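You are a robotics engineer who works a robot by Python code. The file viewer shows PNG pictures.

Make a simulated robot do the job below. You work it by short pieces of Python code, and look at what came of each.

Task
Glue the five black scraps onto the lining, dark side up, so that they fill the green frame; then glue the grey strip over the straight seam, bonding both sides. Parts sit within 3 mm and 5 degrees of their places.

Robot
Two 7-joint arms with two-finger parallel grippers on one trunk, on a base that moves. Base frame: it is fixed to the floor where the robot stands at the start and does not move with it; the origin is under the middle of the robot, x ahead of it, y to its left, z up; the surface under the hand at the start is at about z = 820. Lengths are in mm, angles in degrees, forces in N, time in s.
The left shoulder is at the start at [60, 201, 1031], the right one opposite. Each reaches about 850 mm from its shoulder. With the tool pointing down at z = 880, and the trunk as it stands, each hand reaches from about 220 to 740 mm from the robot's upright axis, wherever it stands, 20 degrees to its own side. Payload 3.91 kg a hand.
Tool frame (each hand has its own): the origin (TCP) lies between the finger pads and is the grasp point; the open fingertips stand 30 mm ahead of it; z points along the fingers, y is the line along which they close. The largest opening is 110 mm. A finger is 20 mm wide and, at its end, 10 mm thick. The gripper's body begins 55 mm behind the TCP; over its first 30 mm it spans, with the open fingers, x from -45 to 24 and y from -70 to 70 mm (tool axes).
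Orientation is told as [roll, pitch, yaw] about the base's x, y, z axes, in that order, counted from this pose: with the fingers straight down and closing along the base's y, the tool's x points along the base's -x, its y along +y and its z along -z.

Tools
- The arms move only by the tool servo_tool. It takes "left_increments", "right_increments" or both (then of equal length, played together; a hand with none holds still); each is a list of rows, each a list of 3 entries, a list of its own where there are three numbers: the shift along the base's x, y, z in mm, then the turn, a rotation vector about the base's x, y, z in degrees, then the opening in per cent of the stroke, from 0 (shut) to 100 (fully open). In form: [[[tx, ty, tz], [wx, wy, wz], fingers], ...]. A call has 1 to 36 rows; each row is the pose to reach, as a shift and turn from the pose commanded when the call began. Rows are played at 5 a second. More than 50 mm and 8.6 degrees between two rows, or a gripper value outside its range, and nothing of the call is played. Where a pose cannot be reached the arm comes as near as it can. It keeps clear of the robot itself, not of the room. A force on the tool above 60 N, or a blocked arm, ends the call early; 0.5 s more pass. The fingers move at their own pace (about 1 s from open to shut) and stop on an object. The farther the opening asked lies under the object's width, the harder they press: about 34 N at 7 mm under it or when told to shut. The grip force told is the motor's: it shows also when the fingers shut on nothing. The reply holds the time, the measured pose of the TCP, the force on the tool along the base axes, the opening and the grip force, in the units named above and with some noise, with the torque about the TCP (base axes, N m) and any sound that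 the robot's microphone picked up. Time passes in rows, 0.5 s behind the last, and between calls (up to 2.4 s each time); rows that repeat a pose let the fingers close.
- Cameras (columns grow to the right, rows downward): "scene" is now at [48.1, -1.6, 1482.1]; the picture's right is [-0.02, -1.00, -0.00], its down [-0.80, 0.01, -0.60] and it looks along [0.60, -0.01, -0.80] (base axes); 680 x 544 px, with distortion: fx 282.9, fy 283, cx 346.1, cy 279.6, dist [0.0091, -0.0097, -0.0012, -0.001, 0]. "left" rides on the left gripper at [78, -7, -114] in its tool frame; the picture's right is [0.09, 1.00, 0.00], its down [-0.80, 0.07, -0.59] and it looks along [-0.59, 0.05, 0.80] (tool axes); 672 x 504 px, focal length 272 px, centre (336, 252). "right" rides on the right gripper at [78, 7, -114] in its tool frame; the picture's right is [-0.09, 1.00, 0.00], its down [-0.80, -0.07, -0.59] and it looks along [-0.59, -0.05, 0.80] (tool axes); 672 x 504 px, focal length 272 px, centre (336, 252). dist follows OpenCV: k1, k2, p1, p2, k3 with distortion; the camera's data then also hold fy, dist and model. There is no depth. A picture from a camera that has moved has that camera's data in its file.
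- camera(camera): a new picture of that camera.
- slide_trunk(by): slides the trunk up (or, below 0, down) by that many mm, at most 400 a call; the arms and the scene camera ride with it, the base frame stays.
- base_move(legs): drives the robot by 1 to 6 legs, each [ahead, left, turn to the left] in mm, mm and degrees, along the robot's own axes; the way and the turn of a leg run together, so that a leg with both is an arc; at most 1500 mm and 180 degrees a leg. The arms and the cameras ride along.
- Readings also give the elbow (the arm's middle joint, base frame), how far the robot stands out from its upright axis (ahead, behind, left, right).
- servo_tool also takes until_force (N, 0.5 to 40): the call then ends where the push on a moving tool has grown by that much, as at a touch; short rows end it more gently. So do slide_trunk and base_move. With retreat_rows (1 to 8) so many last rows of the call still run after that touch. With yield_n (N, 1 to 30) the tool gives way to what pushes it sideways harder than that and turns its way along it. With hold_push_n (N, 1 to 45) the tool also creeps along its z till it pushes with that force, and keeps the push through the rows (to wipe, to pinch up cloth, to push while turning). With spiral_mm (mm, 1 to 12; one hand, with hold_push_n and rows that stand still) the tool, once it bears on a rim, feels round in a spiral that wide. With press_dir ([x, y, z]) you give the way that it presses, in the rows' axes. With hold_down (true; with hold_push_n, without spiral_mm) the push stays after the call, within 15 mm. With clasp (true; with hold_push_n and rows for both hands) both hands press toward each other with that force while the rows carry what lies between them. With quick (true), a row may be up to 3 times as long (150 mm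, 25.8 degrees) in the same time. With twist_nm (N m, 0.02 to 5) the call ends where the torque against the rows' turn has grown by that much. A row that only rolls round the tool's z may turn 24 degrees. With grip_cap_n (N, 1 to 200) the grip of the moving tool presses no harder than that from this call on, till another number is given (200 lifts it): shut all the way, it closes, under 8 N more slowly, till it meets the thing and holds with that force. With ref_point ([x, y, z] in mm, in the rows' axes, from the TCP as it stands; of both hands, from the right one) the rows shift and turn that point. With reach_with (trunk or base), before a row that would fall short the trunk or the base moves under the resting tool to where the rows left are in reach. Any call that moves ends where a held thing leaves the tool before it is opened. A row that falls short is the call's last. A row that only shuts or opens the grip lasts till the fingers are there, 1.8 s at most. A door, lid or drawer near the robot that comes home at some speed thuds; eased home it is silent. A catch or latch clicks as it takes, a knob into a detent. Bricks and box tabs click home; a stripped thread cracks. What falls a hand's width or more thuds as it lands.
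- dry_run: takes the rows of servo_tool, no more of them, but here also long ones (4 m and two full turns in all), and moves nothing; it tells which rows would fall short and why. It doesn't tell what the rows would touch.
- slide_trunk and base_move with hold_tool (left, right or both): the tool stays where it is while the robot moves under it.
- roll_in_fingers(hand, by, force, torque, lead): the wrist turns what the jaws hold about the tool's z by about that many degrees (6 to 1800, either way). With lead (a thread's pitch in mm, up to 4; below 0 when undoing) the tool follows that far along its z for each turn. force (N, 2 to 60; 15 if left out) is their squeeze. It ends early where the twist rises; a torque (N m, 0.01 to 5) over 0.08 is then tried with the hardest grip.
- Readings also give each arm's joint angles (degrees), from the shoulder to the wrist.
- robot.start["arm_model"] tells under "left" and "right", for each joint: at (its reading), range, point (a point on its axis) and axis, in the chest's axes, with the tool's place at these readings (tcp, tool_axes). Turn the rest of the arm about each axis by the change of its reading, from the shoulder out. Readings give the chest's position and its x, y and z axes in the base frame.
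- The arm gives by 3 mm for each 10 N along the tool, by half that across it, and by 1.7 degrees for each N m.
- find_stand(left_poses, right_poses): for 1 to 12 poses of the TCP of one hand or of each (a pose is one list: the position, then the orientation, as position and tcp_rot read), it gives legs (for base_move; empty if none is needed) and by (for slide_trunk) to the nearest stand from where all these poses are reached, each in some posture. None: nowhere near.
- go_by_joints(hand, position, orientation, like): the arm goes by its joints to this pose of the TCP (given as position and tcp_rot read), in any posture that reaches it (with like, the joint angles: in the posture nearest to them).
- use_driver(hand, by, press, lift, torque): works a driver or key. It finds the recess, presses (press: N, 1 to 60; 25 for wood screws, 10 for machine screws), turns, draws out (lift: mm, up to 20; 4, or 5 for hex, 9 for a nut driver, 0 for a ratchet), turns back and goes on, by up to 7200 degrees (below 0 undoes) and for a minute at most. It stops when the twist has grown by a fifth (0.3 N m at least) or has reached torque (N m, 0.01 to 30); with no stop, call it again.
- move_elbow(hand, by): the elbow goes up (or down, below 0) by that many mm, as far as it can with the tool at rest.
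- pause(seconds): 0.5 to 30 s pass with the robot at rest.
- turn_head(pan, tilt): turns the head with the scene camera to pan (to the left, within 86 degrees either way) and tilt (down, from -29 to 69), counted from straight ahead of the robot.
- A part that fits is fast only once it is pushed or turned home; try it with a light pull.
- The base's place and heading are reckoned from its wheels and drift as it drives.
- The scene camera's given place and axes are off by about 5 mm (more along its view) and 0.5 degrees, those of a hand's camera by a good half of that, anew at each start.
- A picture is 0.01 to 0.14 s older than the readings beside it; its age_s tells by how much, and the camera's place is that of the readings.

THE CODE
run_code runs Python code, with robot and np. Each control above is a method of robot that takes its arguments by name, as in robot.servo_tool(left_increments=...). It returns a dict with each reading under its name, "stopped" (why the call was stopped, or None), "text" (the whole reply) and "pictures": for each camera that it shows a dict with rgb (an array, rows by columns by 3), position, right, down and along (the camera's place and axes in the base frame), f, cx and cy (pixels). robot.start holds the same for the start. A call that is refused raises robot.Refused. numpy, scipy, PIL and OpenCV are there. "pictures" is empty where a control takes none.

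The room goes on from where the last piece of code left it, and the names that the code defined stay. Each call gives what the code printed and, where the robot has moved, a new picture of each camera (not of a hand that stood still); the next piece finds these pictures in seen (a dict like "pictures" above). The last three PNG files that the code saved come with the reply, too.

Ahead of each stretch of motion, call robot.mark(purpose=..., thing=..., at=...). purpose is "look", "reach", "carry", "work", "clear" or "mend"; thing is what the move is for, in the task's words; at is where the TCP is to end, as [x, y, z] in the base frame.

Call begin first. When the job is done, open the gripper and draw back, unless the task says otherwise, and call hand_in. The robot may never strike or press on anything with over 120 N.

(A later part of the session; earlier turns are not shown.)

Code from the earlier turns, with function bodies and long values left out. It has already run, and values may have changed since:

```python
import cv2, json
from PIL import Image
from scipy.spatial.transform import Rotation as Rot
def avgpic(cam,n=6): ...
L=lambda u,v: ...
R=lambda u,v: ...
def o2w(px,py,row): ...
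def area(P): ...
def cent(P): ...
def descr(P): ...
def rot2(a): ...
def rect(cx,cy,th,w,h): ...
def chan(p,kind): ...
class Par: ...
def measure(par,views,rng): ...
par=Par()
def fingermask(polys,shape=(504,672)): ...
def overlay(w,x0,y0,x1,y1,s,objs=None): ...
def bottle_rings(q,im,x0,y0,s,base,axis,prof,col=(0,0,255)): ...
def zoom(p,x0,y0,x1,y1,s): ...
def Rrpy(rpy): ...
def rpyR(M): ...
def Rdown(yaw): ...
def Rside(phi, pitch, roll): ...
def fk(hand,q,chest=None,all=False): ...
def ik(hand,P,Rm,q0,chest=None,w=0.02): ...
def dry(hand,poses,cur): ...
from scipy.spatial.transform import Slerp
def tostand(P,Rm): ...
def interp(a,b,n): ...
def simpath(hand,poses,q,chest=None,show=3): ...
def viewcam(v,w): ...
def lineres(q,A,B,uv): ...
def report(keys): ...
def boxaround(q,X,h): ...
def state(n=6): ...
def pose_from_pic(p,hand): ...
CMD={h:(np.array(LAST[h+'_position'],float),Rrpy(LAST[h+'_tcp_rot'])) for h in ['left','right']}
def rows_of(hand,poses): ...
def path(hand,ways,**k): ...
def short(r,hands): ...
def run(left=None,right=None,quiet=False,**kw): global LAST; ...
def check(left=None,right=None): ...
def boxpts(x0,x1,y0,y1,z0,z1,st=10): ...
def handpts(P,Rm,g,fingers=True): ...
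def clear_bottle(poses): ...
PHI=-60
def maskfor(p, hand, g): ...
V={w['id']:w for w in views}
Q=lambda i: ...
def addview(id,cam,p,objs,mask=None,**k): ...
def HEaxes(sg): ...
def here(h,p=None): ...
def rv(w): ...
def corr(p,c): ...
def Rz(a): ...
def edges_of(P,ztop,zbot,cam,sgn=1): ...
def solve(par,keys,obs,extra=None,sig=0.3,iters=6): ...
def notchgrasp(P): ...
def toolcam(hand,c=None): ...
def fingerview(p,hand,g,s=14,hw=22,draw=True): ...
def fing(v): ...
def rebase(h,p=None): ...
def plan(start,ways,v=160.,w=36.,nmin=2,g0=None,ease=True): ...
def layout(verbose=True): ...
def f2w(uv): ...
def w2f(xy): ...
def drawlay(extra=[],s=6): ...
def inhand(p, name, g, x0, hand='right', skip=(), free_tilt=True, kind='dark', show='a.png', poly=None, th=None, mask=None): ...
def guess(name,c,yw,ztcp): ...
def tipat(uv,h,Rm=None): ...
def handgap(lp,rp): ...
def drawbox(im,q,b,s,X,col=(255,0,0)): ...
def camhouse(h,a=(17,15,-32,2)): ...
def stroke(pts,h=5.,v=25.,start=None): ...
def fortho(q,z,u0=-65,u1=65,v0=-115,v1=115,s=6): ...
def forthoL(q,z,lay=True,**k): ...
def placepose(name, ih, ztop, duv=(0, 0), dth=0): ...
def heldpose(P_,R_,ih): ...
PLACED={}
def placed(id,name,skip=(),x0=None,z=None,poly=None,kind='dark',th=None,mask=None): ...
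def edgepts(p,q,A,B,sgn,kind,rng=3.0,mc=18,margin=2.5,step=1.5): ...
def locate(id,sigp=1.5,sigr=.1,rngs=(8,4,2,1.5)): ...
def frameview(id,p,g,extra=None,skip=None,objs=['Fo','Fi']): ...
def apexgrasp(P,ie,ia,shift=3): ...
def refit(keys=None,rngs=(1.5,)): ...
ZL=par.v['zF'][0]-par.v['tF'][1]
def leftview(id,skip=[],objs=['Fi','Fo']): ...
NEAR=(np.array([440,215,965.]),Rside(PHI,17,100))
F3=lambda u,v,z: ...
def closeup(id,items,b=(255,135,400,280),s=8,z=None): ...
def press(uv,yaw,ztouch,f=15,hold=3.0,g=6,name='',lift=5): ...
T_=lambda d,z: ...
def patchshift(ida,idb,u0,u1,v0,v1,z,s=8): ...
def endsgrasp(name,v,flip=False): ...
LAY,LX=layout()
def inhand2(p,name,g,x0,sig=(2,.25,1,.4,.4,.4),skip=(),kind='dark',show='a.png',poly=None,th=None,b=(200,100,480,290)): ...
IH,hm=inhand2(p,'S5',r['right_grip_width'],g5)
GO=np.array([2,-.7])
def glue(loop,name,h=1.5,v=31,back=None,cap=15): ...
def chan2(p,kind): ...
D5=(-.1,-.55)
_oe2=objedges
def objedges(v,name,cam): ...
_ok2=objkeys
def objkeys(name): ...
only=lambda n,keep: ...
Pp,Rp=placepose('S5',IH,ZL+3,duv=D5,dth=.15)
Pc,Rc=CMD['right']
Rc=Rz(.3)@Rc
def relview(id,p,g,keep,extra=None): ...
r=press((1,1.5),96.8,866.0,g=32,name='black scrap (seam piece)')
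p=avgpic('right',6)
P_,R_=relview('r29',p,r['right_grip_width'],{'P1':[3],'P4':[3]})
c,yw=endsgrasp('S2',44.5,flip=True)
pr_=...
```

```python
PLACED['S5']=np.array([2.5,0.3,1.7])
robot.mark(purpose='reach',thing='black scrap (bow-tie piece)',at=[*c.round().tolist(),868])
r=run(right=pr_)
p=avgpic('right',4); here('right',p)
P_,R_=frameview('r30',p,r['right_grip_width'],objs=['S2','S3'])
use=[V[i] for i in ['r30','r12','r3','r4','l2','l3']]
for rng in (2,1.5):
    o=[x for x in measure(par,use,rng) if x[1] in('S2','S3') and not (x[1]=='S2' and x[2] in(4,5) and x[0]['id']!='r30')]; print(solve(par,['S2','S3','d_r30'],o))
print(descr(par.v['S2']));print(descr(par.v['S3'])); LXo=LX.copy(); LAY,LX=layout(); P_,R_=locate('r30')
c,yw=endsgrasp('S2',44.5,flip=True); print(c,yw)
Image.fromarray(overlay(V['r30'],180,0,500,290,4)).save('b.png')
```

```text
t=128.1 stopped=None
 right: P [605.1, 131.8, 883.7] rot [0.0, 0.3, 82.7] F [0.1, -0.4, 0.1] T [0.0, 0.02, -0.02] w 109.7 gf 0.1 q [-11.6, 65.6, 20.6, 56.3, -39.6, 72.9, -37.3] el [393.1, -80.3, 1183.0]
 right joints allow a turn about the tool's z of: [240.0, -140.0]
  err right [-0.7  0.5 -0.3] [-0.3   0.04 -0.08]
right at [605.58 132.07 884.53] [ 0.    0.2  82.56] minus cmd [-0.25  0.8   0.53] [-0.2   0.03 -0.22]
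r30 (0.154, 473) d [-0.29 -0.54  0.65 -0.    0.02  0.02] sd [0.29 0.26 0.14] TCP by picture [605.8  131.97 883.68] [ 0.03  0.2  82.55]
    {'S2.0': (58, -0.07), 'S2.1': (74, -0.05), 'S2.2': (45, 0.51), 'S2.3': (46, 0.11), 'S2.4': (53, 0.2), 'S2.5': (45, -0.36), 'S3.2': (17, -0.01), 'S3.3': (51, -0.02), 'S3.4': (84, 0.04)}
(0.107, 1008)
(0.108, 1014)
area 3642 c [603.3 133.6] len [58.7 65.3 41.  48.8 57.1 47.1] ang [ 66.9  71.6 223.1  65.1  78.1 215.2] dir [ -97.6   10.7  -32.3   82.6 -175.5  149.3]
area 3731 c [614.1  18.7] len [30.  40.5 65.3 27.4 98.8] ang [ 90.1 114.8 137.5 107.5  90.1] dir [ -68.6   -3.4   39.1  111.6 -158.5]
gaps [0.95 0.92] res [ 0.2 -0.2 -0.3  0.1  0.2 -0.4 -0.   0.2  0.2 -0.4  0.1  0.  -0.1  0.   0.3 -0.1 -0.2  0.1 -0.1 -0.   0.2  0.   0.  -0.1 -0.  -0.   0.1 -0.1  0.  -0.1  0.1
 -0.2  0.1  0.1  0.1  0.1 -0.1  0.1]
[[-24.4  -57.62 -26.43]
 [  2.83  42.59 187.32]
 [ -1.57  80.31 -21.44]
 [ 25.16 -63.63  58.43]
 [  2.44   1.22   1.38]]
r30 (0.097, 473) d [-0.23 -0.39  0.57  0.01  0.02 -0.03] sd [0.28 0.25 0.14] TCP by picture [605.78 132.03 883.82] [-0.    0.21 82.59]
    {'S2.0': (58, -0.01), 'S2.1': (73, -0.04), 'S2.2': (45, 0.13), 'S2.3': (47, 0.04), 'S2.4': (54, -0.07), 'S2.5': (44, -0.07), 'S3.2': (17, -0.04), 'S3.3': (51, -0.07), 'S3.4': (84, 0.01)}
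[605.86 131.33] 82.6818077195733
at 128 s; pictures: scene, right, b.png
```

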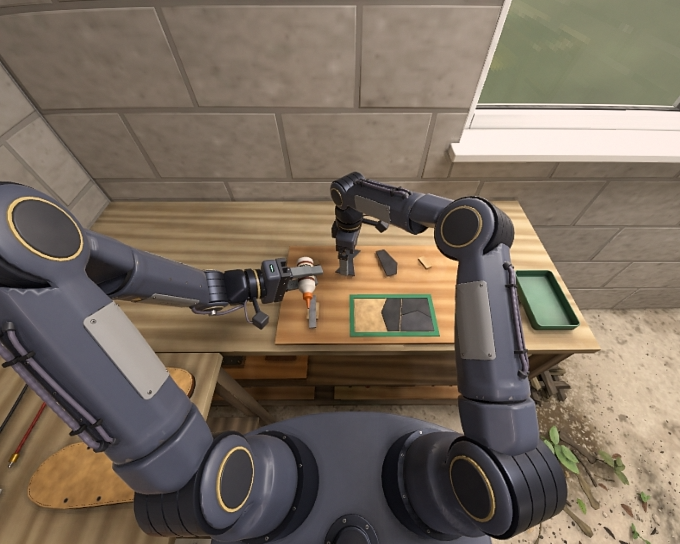

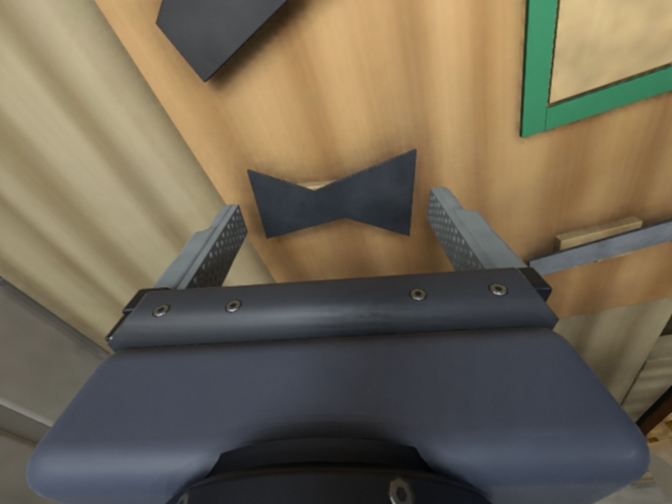

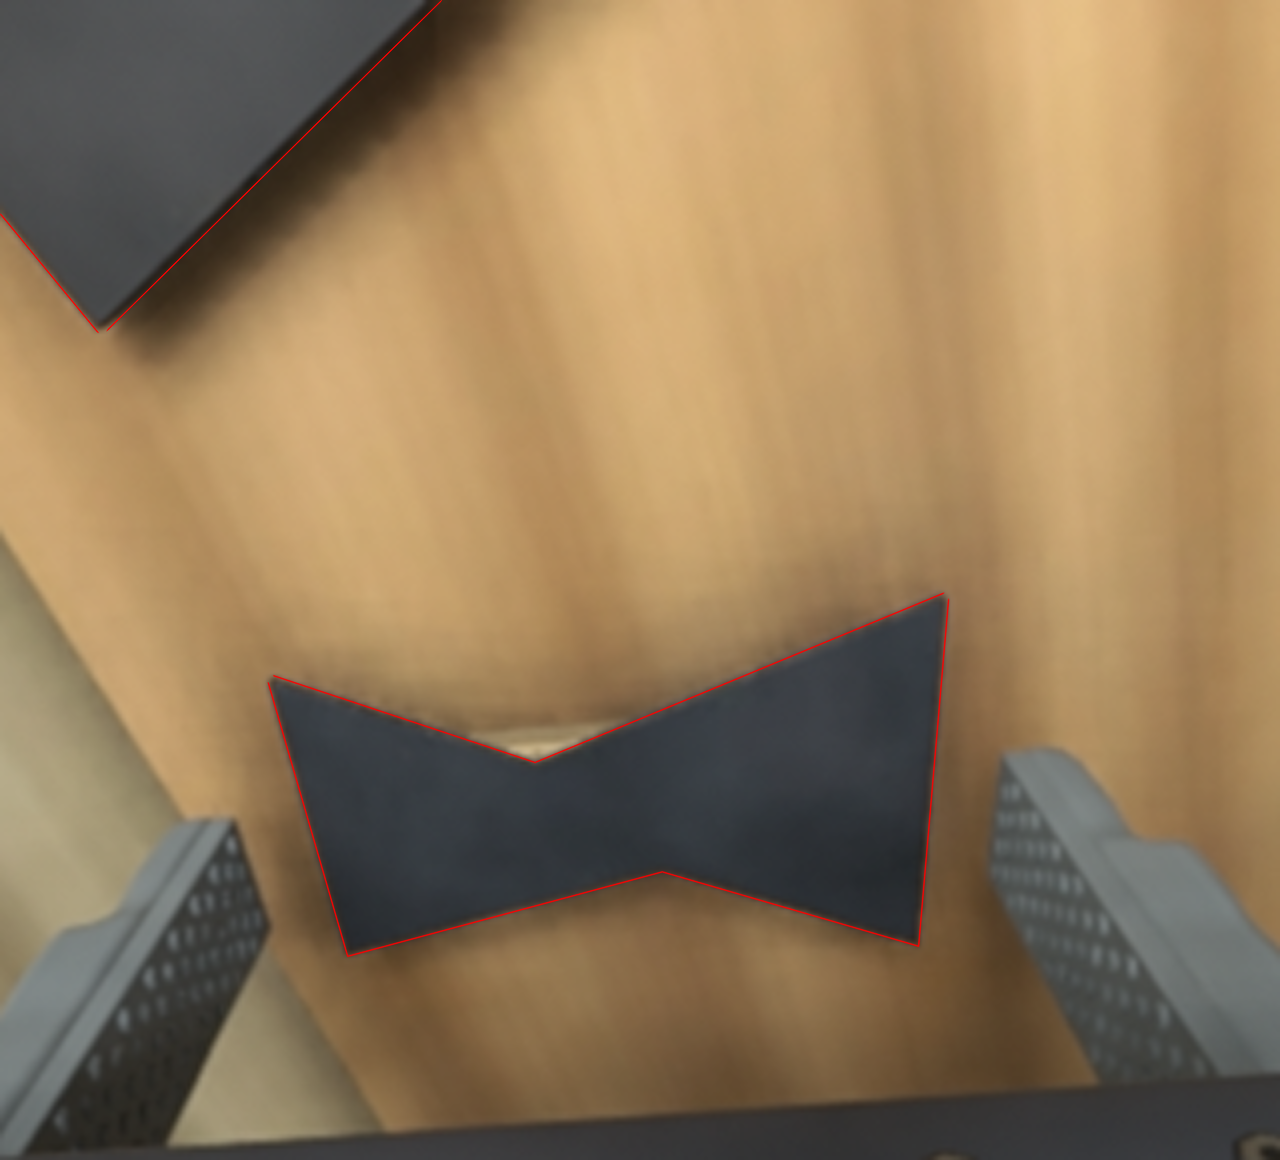

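```python
CMD['right']=(P_,R_); ZG=par.v['zS'][0]+28.3
Pg=np.array([c[0],c[1],ZG]); Rq=Rdown(yw)
r=run(right=path('right',[(Pg,Rq)],v=35)+[(Pg,Rq,100),(Pg,Rq,0),(Pg,Rq,0)],grip_cap_n=10)
p=avgpic('right',4); g2=guess('S2',c,yw,ZG); IH,hm=inhand2(p,'S2',r['right_grip_width'],g2)
loop2=np.array([(39,27),(39,58),(12,46),(-4,41.5),(-39,53),(-39,32),(-26,36.5)],float)
Image.fromarray(drawlay([loop2])).save('b.png')
WAIT=(np.array([650,-40,905.]),Rdown(0))
pr_=path('right',[(Pg+[0,0,18],Rq,None,70),([630,60,903],Rdown(50)),WAIT],v=150,w=40)
st=stroke(loop2+GO,h=1.5,v=32); print(len(st),handgap(st,[WAIT]),handgap([NEAR],pr_)); check(right=pr_)
Pp,Rp=placepose('S2',IH,ZL+3); print(Pp,rpyR(Rp))
```

```text
t=130.9 stopped=None
 right: P [605.2, 131.3, 870.2] rot [0.1, -0.2, 82.6] F [0.4, 0.3, 0.0] T [-0.01, 0.01, -0.01] w 98.6 gf 9.6 q [-10.9, 66.4, 20.3, 57.3, -39.8, 70.7, -37.1] el [396.0, -80.4, 1178.2]
 right joints allow a turn about the tool's z of: [240.0, -140.0]
  err right [-0.7 -0.   1.7] [ 0.21  0.07 -0.08]
in hand S2 [  1.84   2.76 -82.56 -28.2    0.09   0.08] prior [  1.91   2.83 -82.68 -28.3 ] {0: (28, -0.04), 1: (74, -0.02), 2: (49, 0.08), 3: (19, 0.04), 4: (57, -0.02), 5: (47, -0.01)}
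23 72.54825289006043 61.90466955670391
right 13 rows; max step 24.4 8.0
every row is in reach
[437.71  44.78 862.32] [  0.     0.   -83.61]
at 131 s; pictures: scene, right, a.png, b.png
```

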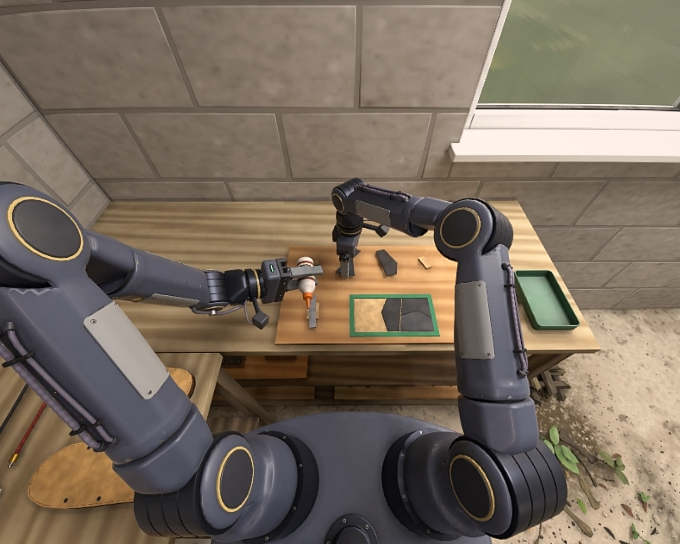

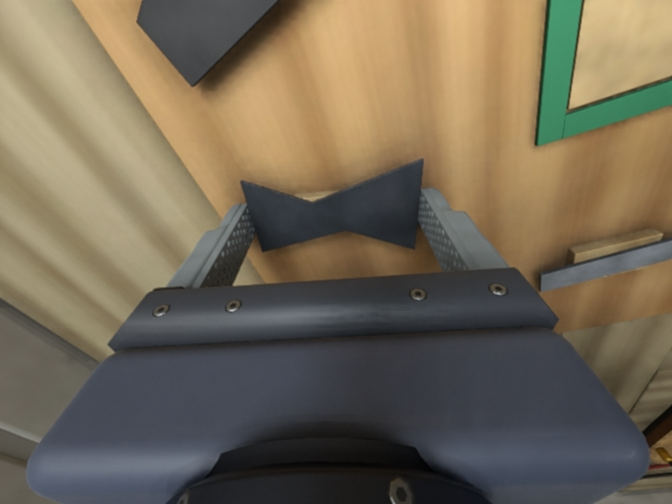

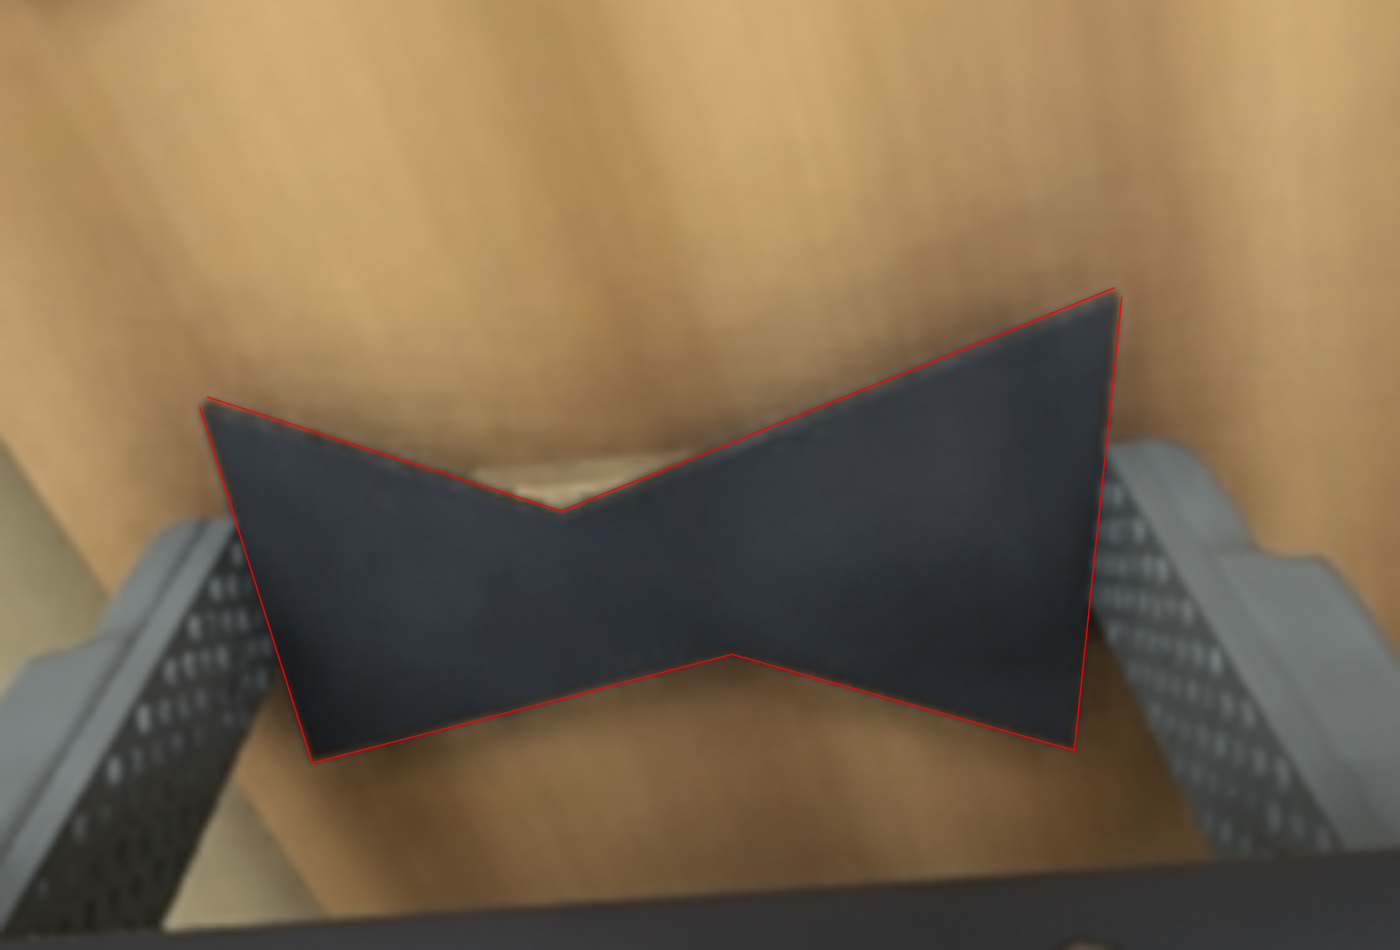

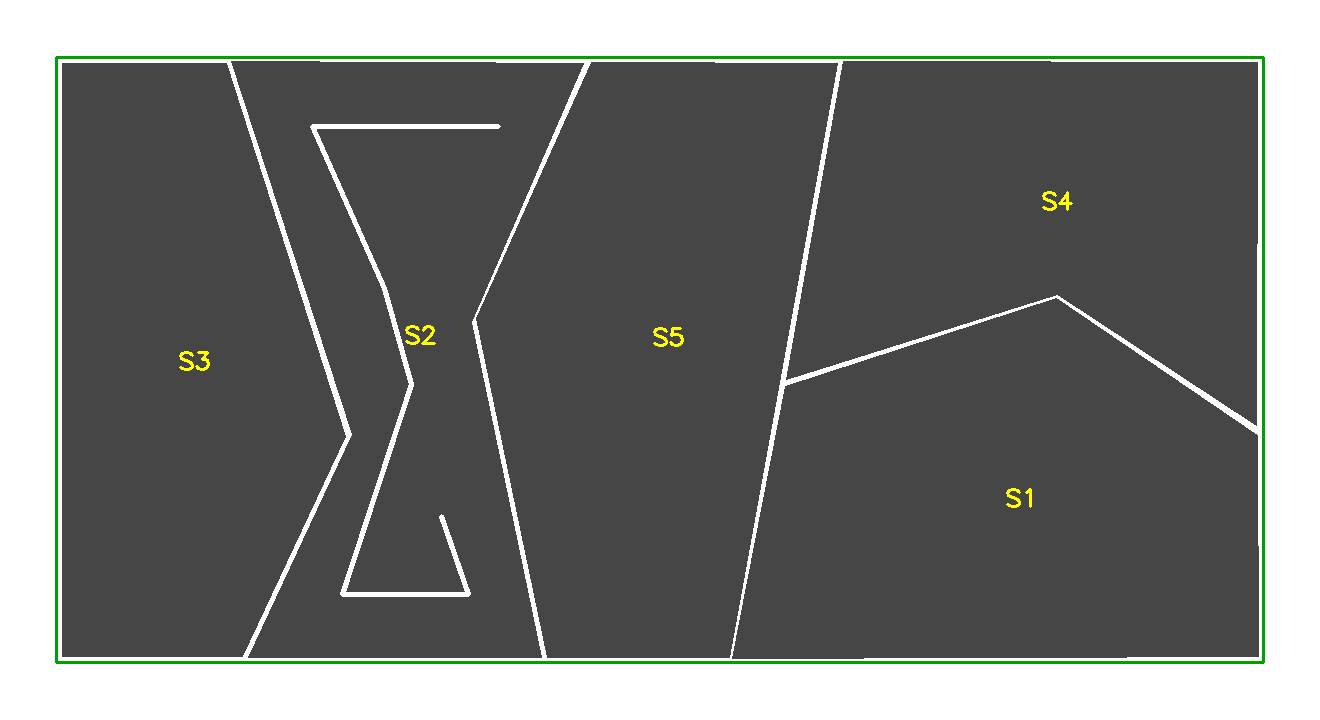

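```python
robot.mark(purpose='carry',thing='black scrap (bow-tie piece)',at=Pp.round().tolist())
r=run(right=pr_)
p=avgpic('right',4); IH,hm=inhand2(p,'S2',r['right_grip_width'],IH[:4],show=None)
if r['right_grip_width']>97 and not r['stopped']:
    GO=np.array([1.8,.8]); NEAR=(np.array([432,240,968.]),Rside(PHI,17,100))
    loop2=np.array([(22,35),(39,27),(39,58),(12,46),(-4,41.5),(-39,53),(-39,32),(-28,36)],float)
    r=glue(loop2+[0,-.5],'glue on the lining')
ps=avgpic('scene',4); Image.fromarray(forthoL(corr(ps,par.v['c_scene']),ZL+1)).save('a.png')
```

```text
t=133.9 stopped=None
 right: P [649.1, -40.3, 904.5] rot [0.2, -0.3, -0.1] F [0.2, -0.4, -0.3] T [-0.01, 0.0, 0.0] w 98.6 gf 10.4 q [-1.4, 54.4, 6.3, 60.0, -26.9, 69.6, 22.5] el [373.9, -156.2, 1218.5]
 right joints allow a turn about the tool's z of: [180.0, -210.0]
  err right [-0.9 -0.3 -0.5] [ 0.2 -0.3 -0.1]
in hand S2 [  1.76   2.94 -82.87 -28.04  -0.26   1.41] prior [  1.84   2.76 -82.56 -28.2 ] {0: (22, -0.08), 1: (73, 0.34), 2: (44, -0.09), 3: (19, -0.07), 4: (57, -0.06), 5: (47, 0.05)}
t=136.4 stopped=None
 left: P [506.2, 10.2, 893.7] rot [-36.1, -61.1, -19.7] F [-0.1, 0.6, -0.5] T [0.01, 0.02, -0.02] w 37.5 gf 8.1 q [-25.4, 54.8, -8.3, 108.5, 123.9, 42.7, -148.6] el [298.6, 260.9, 1254.1]
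 left joints allow a turn about the tool's z of: [70.0, -360.0]
  err left [ 1.3 -2.2  2.2] [-0.02  0.01  0.51]
t=142.3 stopped=None
 left: P [455.8, 4.6, 894.6] rot [-36.1, -60.9, -20.2] F [0.5, -0.3, -0.6] T [0.03, -0.01, 0.0] w 37.3 gf 12.1 q [-29.2, 52.7, -9.2, 118.0, 131.8, 46.9, -156.2] el [285.2, 247.8, 1268.3]
 left joints allow a turn about the tool's z of: [60.0, -360.0]
  err left [ 0.6 -3.2  3.1] [0.05 0.19 0.01]
t=145.1 stopped=None
 left: P [432.2, 236.2, 971.3] rot [-72.6, -9.7, 27.4] F [-0.1, 0.1, -0.9] T [-0.03, 0.01, -0.02] w 37.4 gf 7.6 q [6.9, 27.2, -11.5, 122.3, 81.3, 59.5, -72.8] el [182.9, 411.2, 1311.2]
 left joints allow a turn about the tool's z of: [100.0, -240.0]
  err left [ 0.2 -3.8  3.3] [ 0.2  -0.06  0.38]
at 145 s; pictures: scene, right, left, a.png
```

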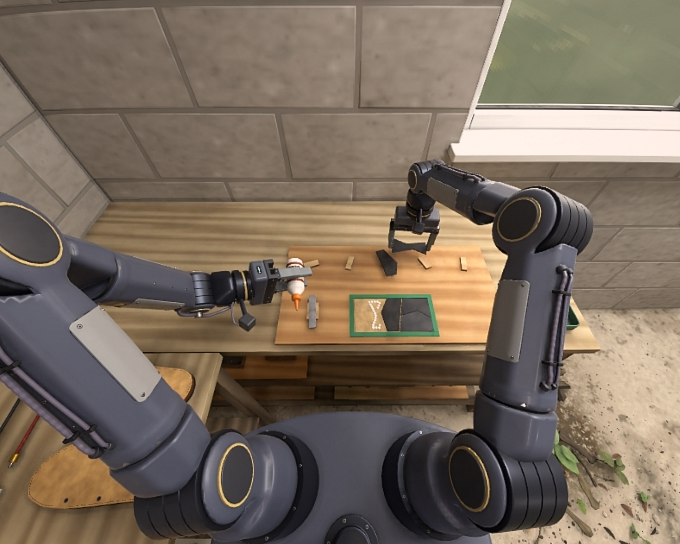

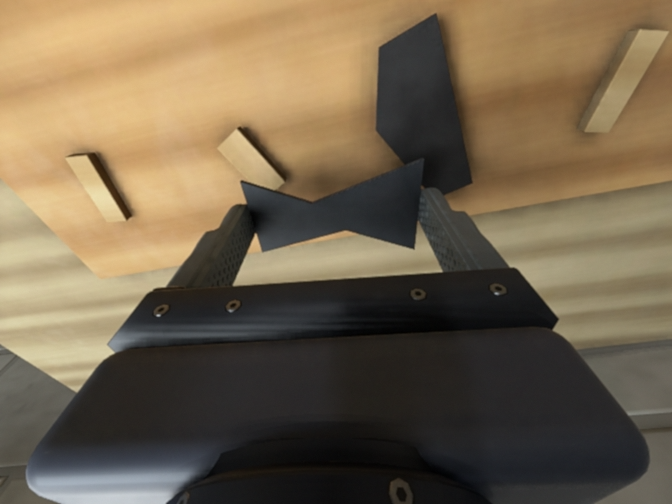

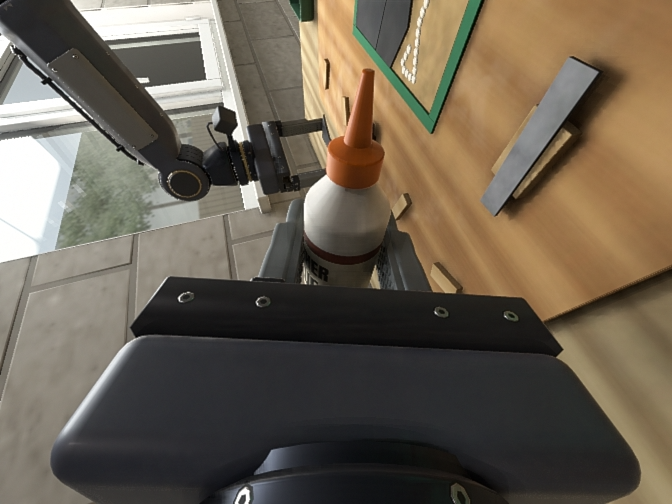

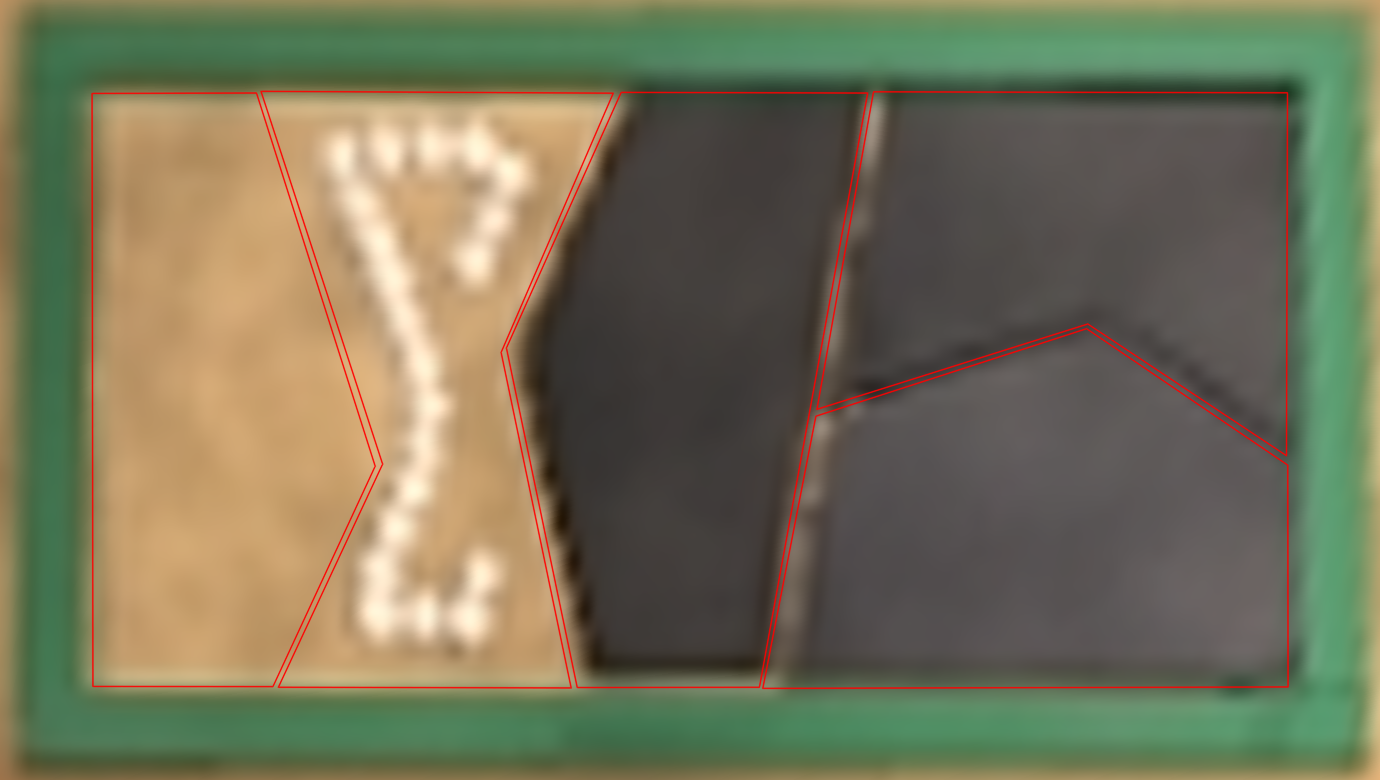

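```python
IH=np.array([1.84,2.76,-82.56,-28.2,0.09,0.08])
D2=(0,-.5); Pp,Rp=placepose('S2',IH,ZL+3,duv=D2,dth=.15); Pp[2]=864.8
pr_=path('right',[([540,0,903],Rdown(-42)),(Pp+[10,-2,22],Rdown(-80)),(Pp+[0,0,6],Rp,None,60)],v=170,w=40)
print(handgap([NEAR],pr_)); check(right=pr_)
robot.mark(purpose='carry',thing='black scrap (bow-tie piece)',at=Pp.round().tolist())
r=run(right=pr_)
p=avgpic('right',6); here('right',p)
IHn,hm=inhand2(p,'S2',r['right_grip_width'],IH,show=None)
P_,R_=frameview('r31',p,98.6,hm,objs=['Fo','Fg']); print(heldpose(P_,R_,IH),LX[1])
Image.fromarray(overlay(V['r31'],180,0,500,290,4)).save('a.png')
```

```text
52.35302250655422
right 13 rows; max step 25.4 8.0
every row is in reach
t=148.3 stopped=None
 right: P [437.2, 44.4, 871.4] rot [-0.3, -0.4, -83.8] F [0.2, -0.1, 0.0] T [-0.03, -0.03, -0.03] w 98.6 gf 9.7 q [-31.6, 40.1, -13.9, 107.7, -15.2, 41.4, 123.2] el [276.0, -85.1, 1315.1]
 right joints allow a turn about the tool's z of: [110.0, -330.0]
  err right [-0.6  0.1  0.6] [-0.43  0.25 -0.34]
right at [436.94  44.6  870.39] [ -0.29  -0.34 -83.73] minus cmd [-0.83  0.32 -0.41] [-0.37  0.25 -0.28]
in hand S2 [  1.51   2.62 -82.68 -28.16   0.04   0.56] prior [  1.84   2.76 -82.56 -28.2 ] {1: (76, 0.09), 2: (46, 0.06)}
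r31 (0.276, 397) d [ 0.52 -0.6  -0.97  0.03  0.02 -0.02] sd [0.31 0.25 0.14] TCP by picture [437.47  45.72 870.77] [ -0.29  -0.31 -83.71]
    {'Fo.1': (58, -0.35), 'Fo.2': (176, 0.05), 'Fo.3': (65, -0.33), 'Fg.1': (14, 0.36), 'Fg.2': (72, -0.18), 'Fg.3': (12, -0.53)}
(array([ 2.55, 43.39]), np.float64(-172.78174943498846), np.float64(842.5669741563686), array([0.18, 0.25])) [  2.83  42.59 187.32]
at 148 s; pictures: scene, right, a.png
```

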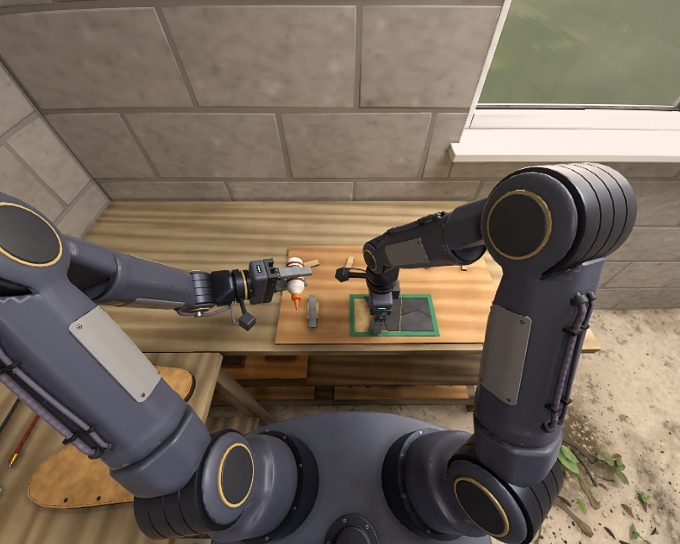

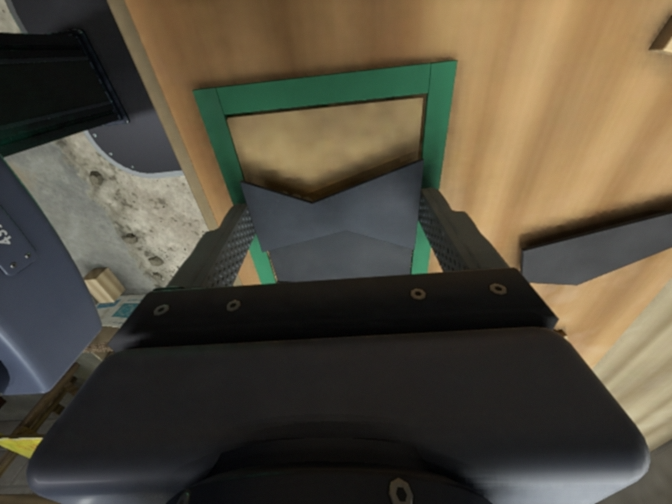

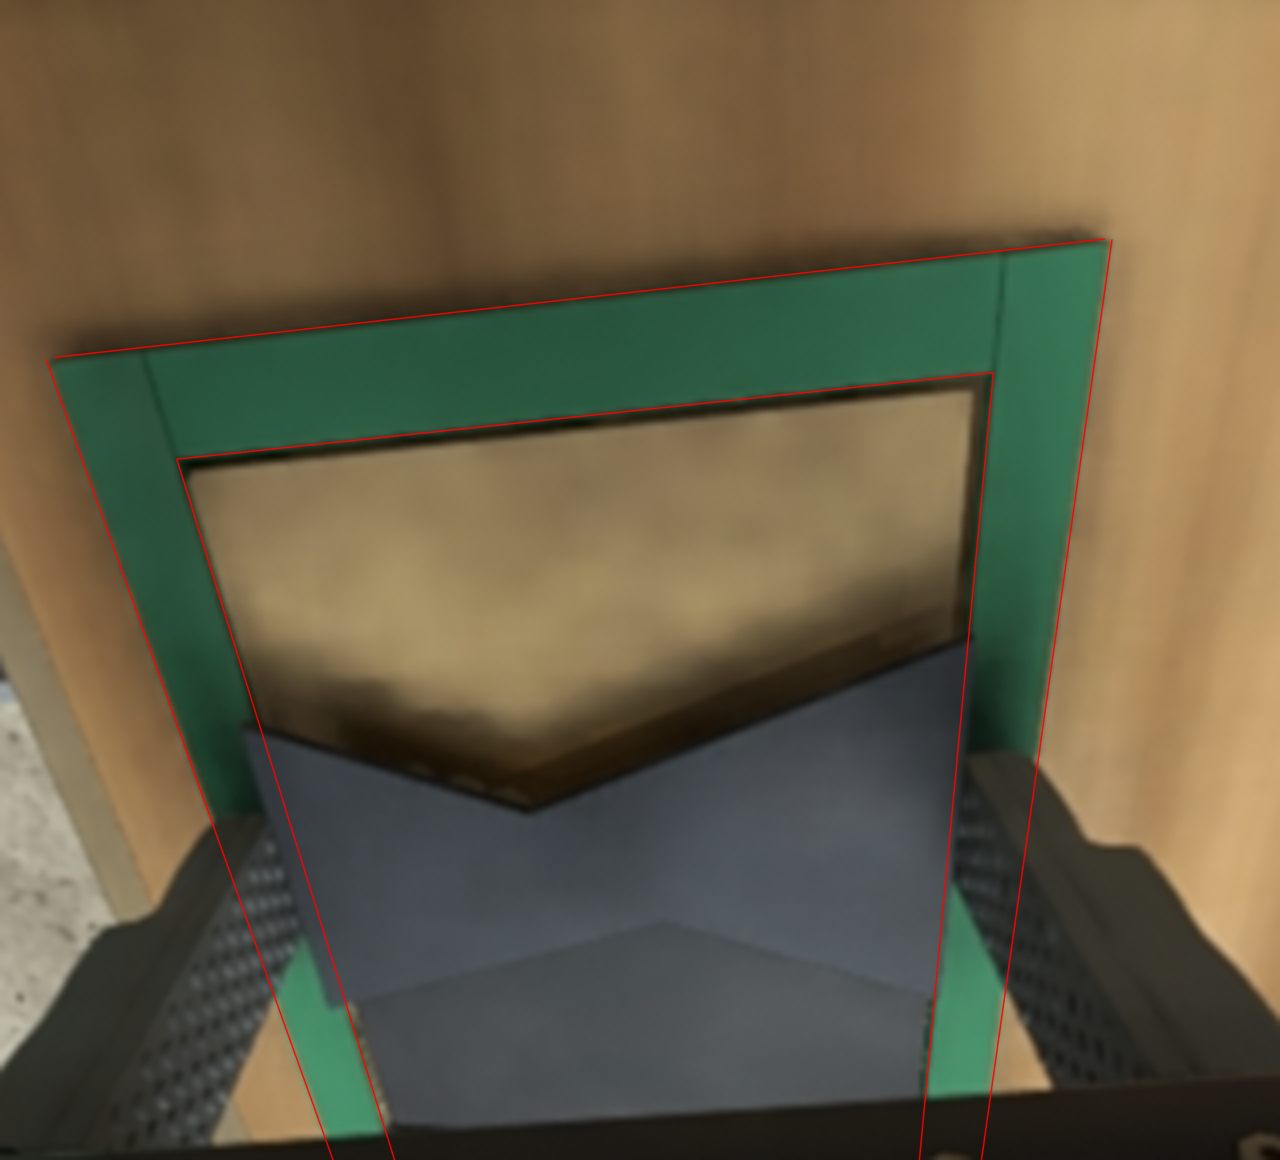

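```python
CMD['right']=(P_,Slerp([0,1],Rot.from_matrix([CMD['right'][1],R_]))(.7).as_matrix())
D2=(-.15,-.45); Pp,Rp=placepose('S2',IH,ZL+3,duv=D2,dth=.15); Pp[2]=864.7
r=run(right=[(Pp+[0,0,4],Rp,0),(Pp+[0,0,1.6],Rp,0),(Pp+[0,0,.4],Rp,0),(Pp,Rp,0),(Pp,Rp,0)])
p=avgpic('right',6); IHn,hm=inhand2(p,'S2',r['right_grip_width'],IH,show=None)
P_,R_=frameview('r32',p,98.6,hm,objs=['Fo','Fg']); print(heldpose(P_,R_,IH),LX[1])
Image.fromarray(np.clip(zoom(p,200,80,480,290,5)*1.6,0,255).astype(np.uint8)).save('a.png')
```

```text
t=149.7 stopped=None
 right: P [436.3, 43.7, 864.2] rot [0.1, 0.1, -83.2] F [-0.5, 0.4, 0.9] T [0.01, 0.08, -0.03] w 98.6 gf 9.9 q [-31.0, 40.4, -13.9, 108.4, -15.3, 39.6, 122.5] el [279.7, -85.5, 1312.4]
 right joints allow a turn about the tool's z of: [110.0, -330.0]
  err right [-1.3 -0.6 -0.5] [ 0.11 -0.09  0.26]
in hand S2 [  1.49   2.72 -82.76 -28.19   0.06   0.36] prior [  1.84   2.76 -82.56 -28.2 ] {1: (79, 0.07), 2: (45, 0.04)}
r32 (0.259, 413) d [ 0.63 -0.49 -0.5   0.01  0.01 -0.  ] sd [0.31 0.24 0.13] TCP by picture [437.22  44.26 864.93] [  0.14   0.2  -83.34]
    {'Fo.1': (55, -0.33), 'Fo.2': (183, 0.01), 'Fo.3': (62, -0.34), 'Fg.1': (13, 0.32), 'Fg.2': (95, -0.15), 'Fg.3': (5, -1.86)}
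(array([ 2.37, 42.24]), np.float64(-172.4140605558297), np.float64(836.7268075227512), array([-0.2, -0.3])) [  2.83  42.59 187.32]
at 150 s; pictures: scene, right, a.png
```

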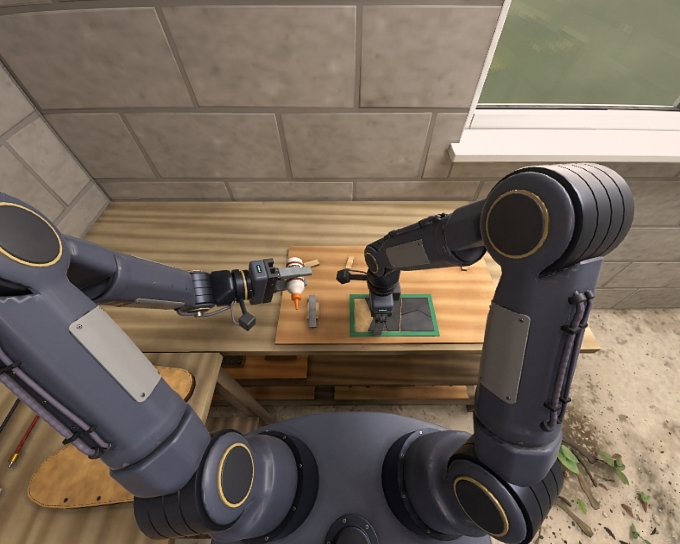

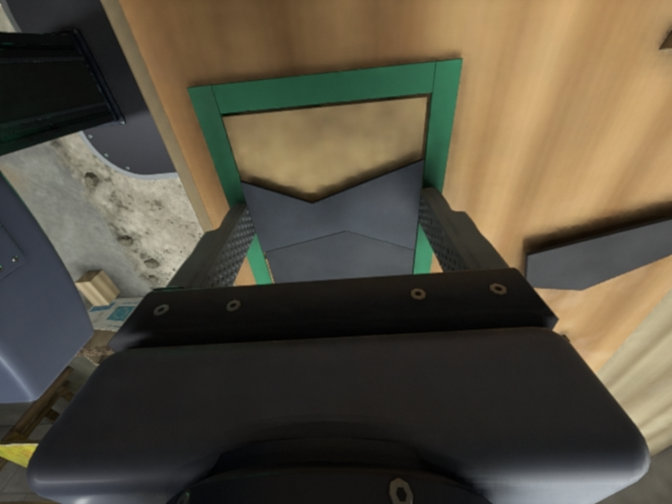

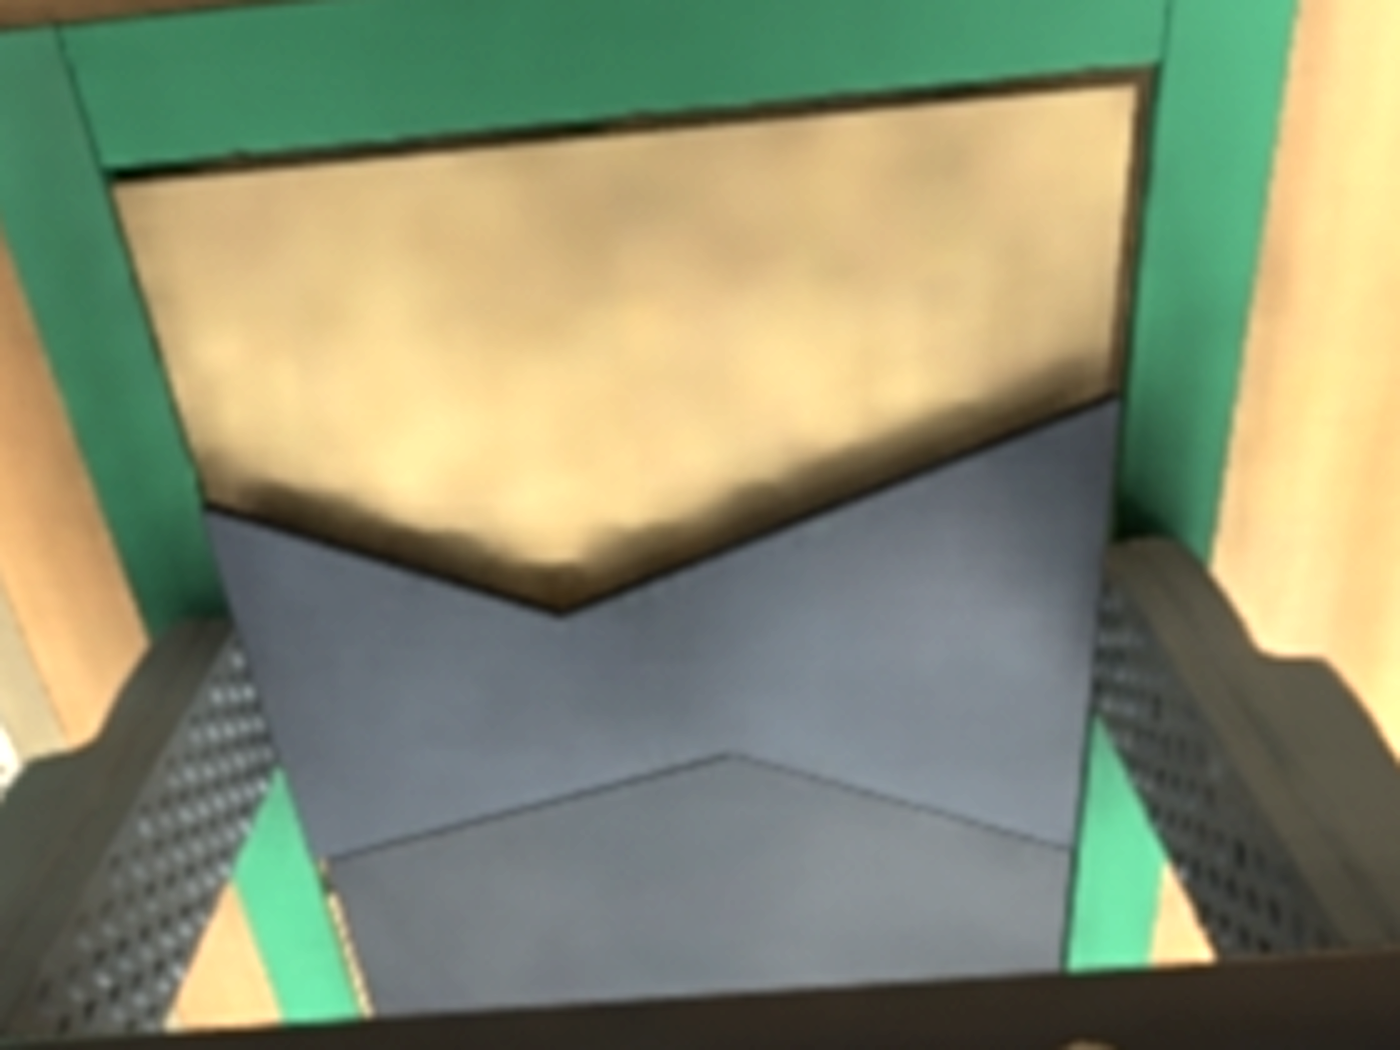

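```python
Pc,Rc=CMD['right']; Pc=Pc+[.15,0,.1]
r=run(right=[(Pc,Rc,0),(Pc,Rc,96),(Pc,Rc,96),(Pc+[0,0,3],Rc,96),(Pc+[0,0,7],Rc,96)],grip_cap_n=200)
p=avgpic('right',6)
P_,R_=frameview('r33',p,r['right_grip_width'],objs=['Fo','Fg'])
PLACED['S2']=placed('r33','S2',skip=(0,3,4,5))
Image.fromarray(np.clip(zoom(p,200,80,480,290,5)*1.6,0,255).astype(np.uint8)).save('a.png')
Image.fromarray(np.clip(forthoL(Q('r33'),ZL+3,u0=-65,u1=65,v0=-20,v1=118,s=8)*1.4,0,255).astype(np.uint8)).save('b.png')
```

```text
t=151.2 stopped=None
 right: P [436.6, 42.0, 873.0] rot [0.1, 0.1, -83.2] F [0.1, 0.0, 0.3] T [0.0, 0.01, 0.0] w 105.6 gf 0.1 q [-31.1, 39.5, -13.9, 108.1, -15.2, 40.9, 122.3] el [273.3, -88.9, 1313.9]
 right joints allow a turn about the tool's z of: [110.0, -330.0]
  err right [-1.2 -2.3  1.2] [ 0.11 -0.09  0.26]
r33 (0.259, 484) d [ 0.15 -1.08  0.18  0.03  0.   -0.02] sd [0.31 0.26 0.13] TCP by picture [437.83  43.72 871.97] [  0.11   0.1  -83.32]
    {'Fo.1': (71, -0.34), 'Fo.2': (175, 0.09), 'Fo.3': (75, -0.37), 'Fg.1': (24, 0.37), 'Fg.2': (83, -0.15), 'Fg.3': (56, 0.45)}
placed S2 [  1.9   41.6  187.29] off [-0.94 -0.99 -0.03] {1: (73, 0.0), 2: (26, 0.07)}
at 151 s; pictures: scene, right, a.png, b.png
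```

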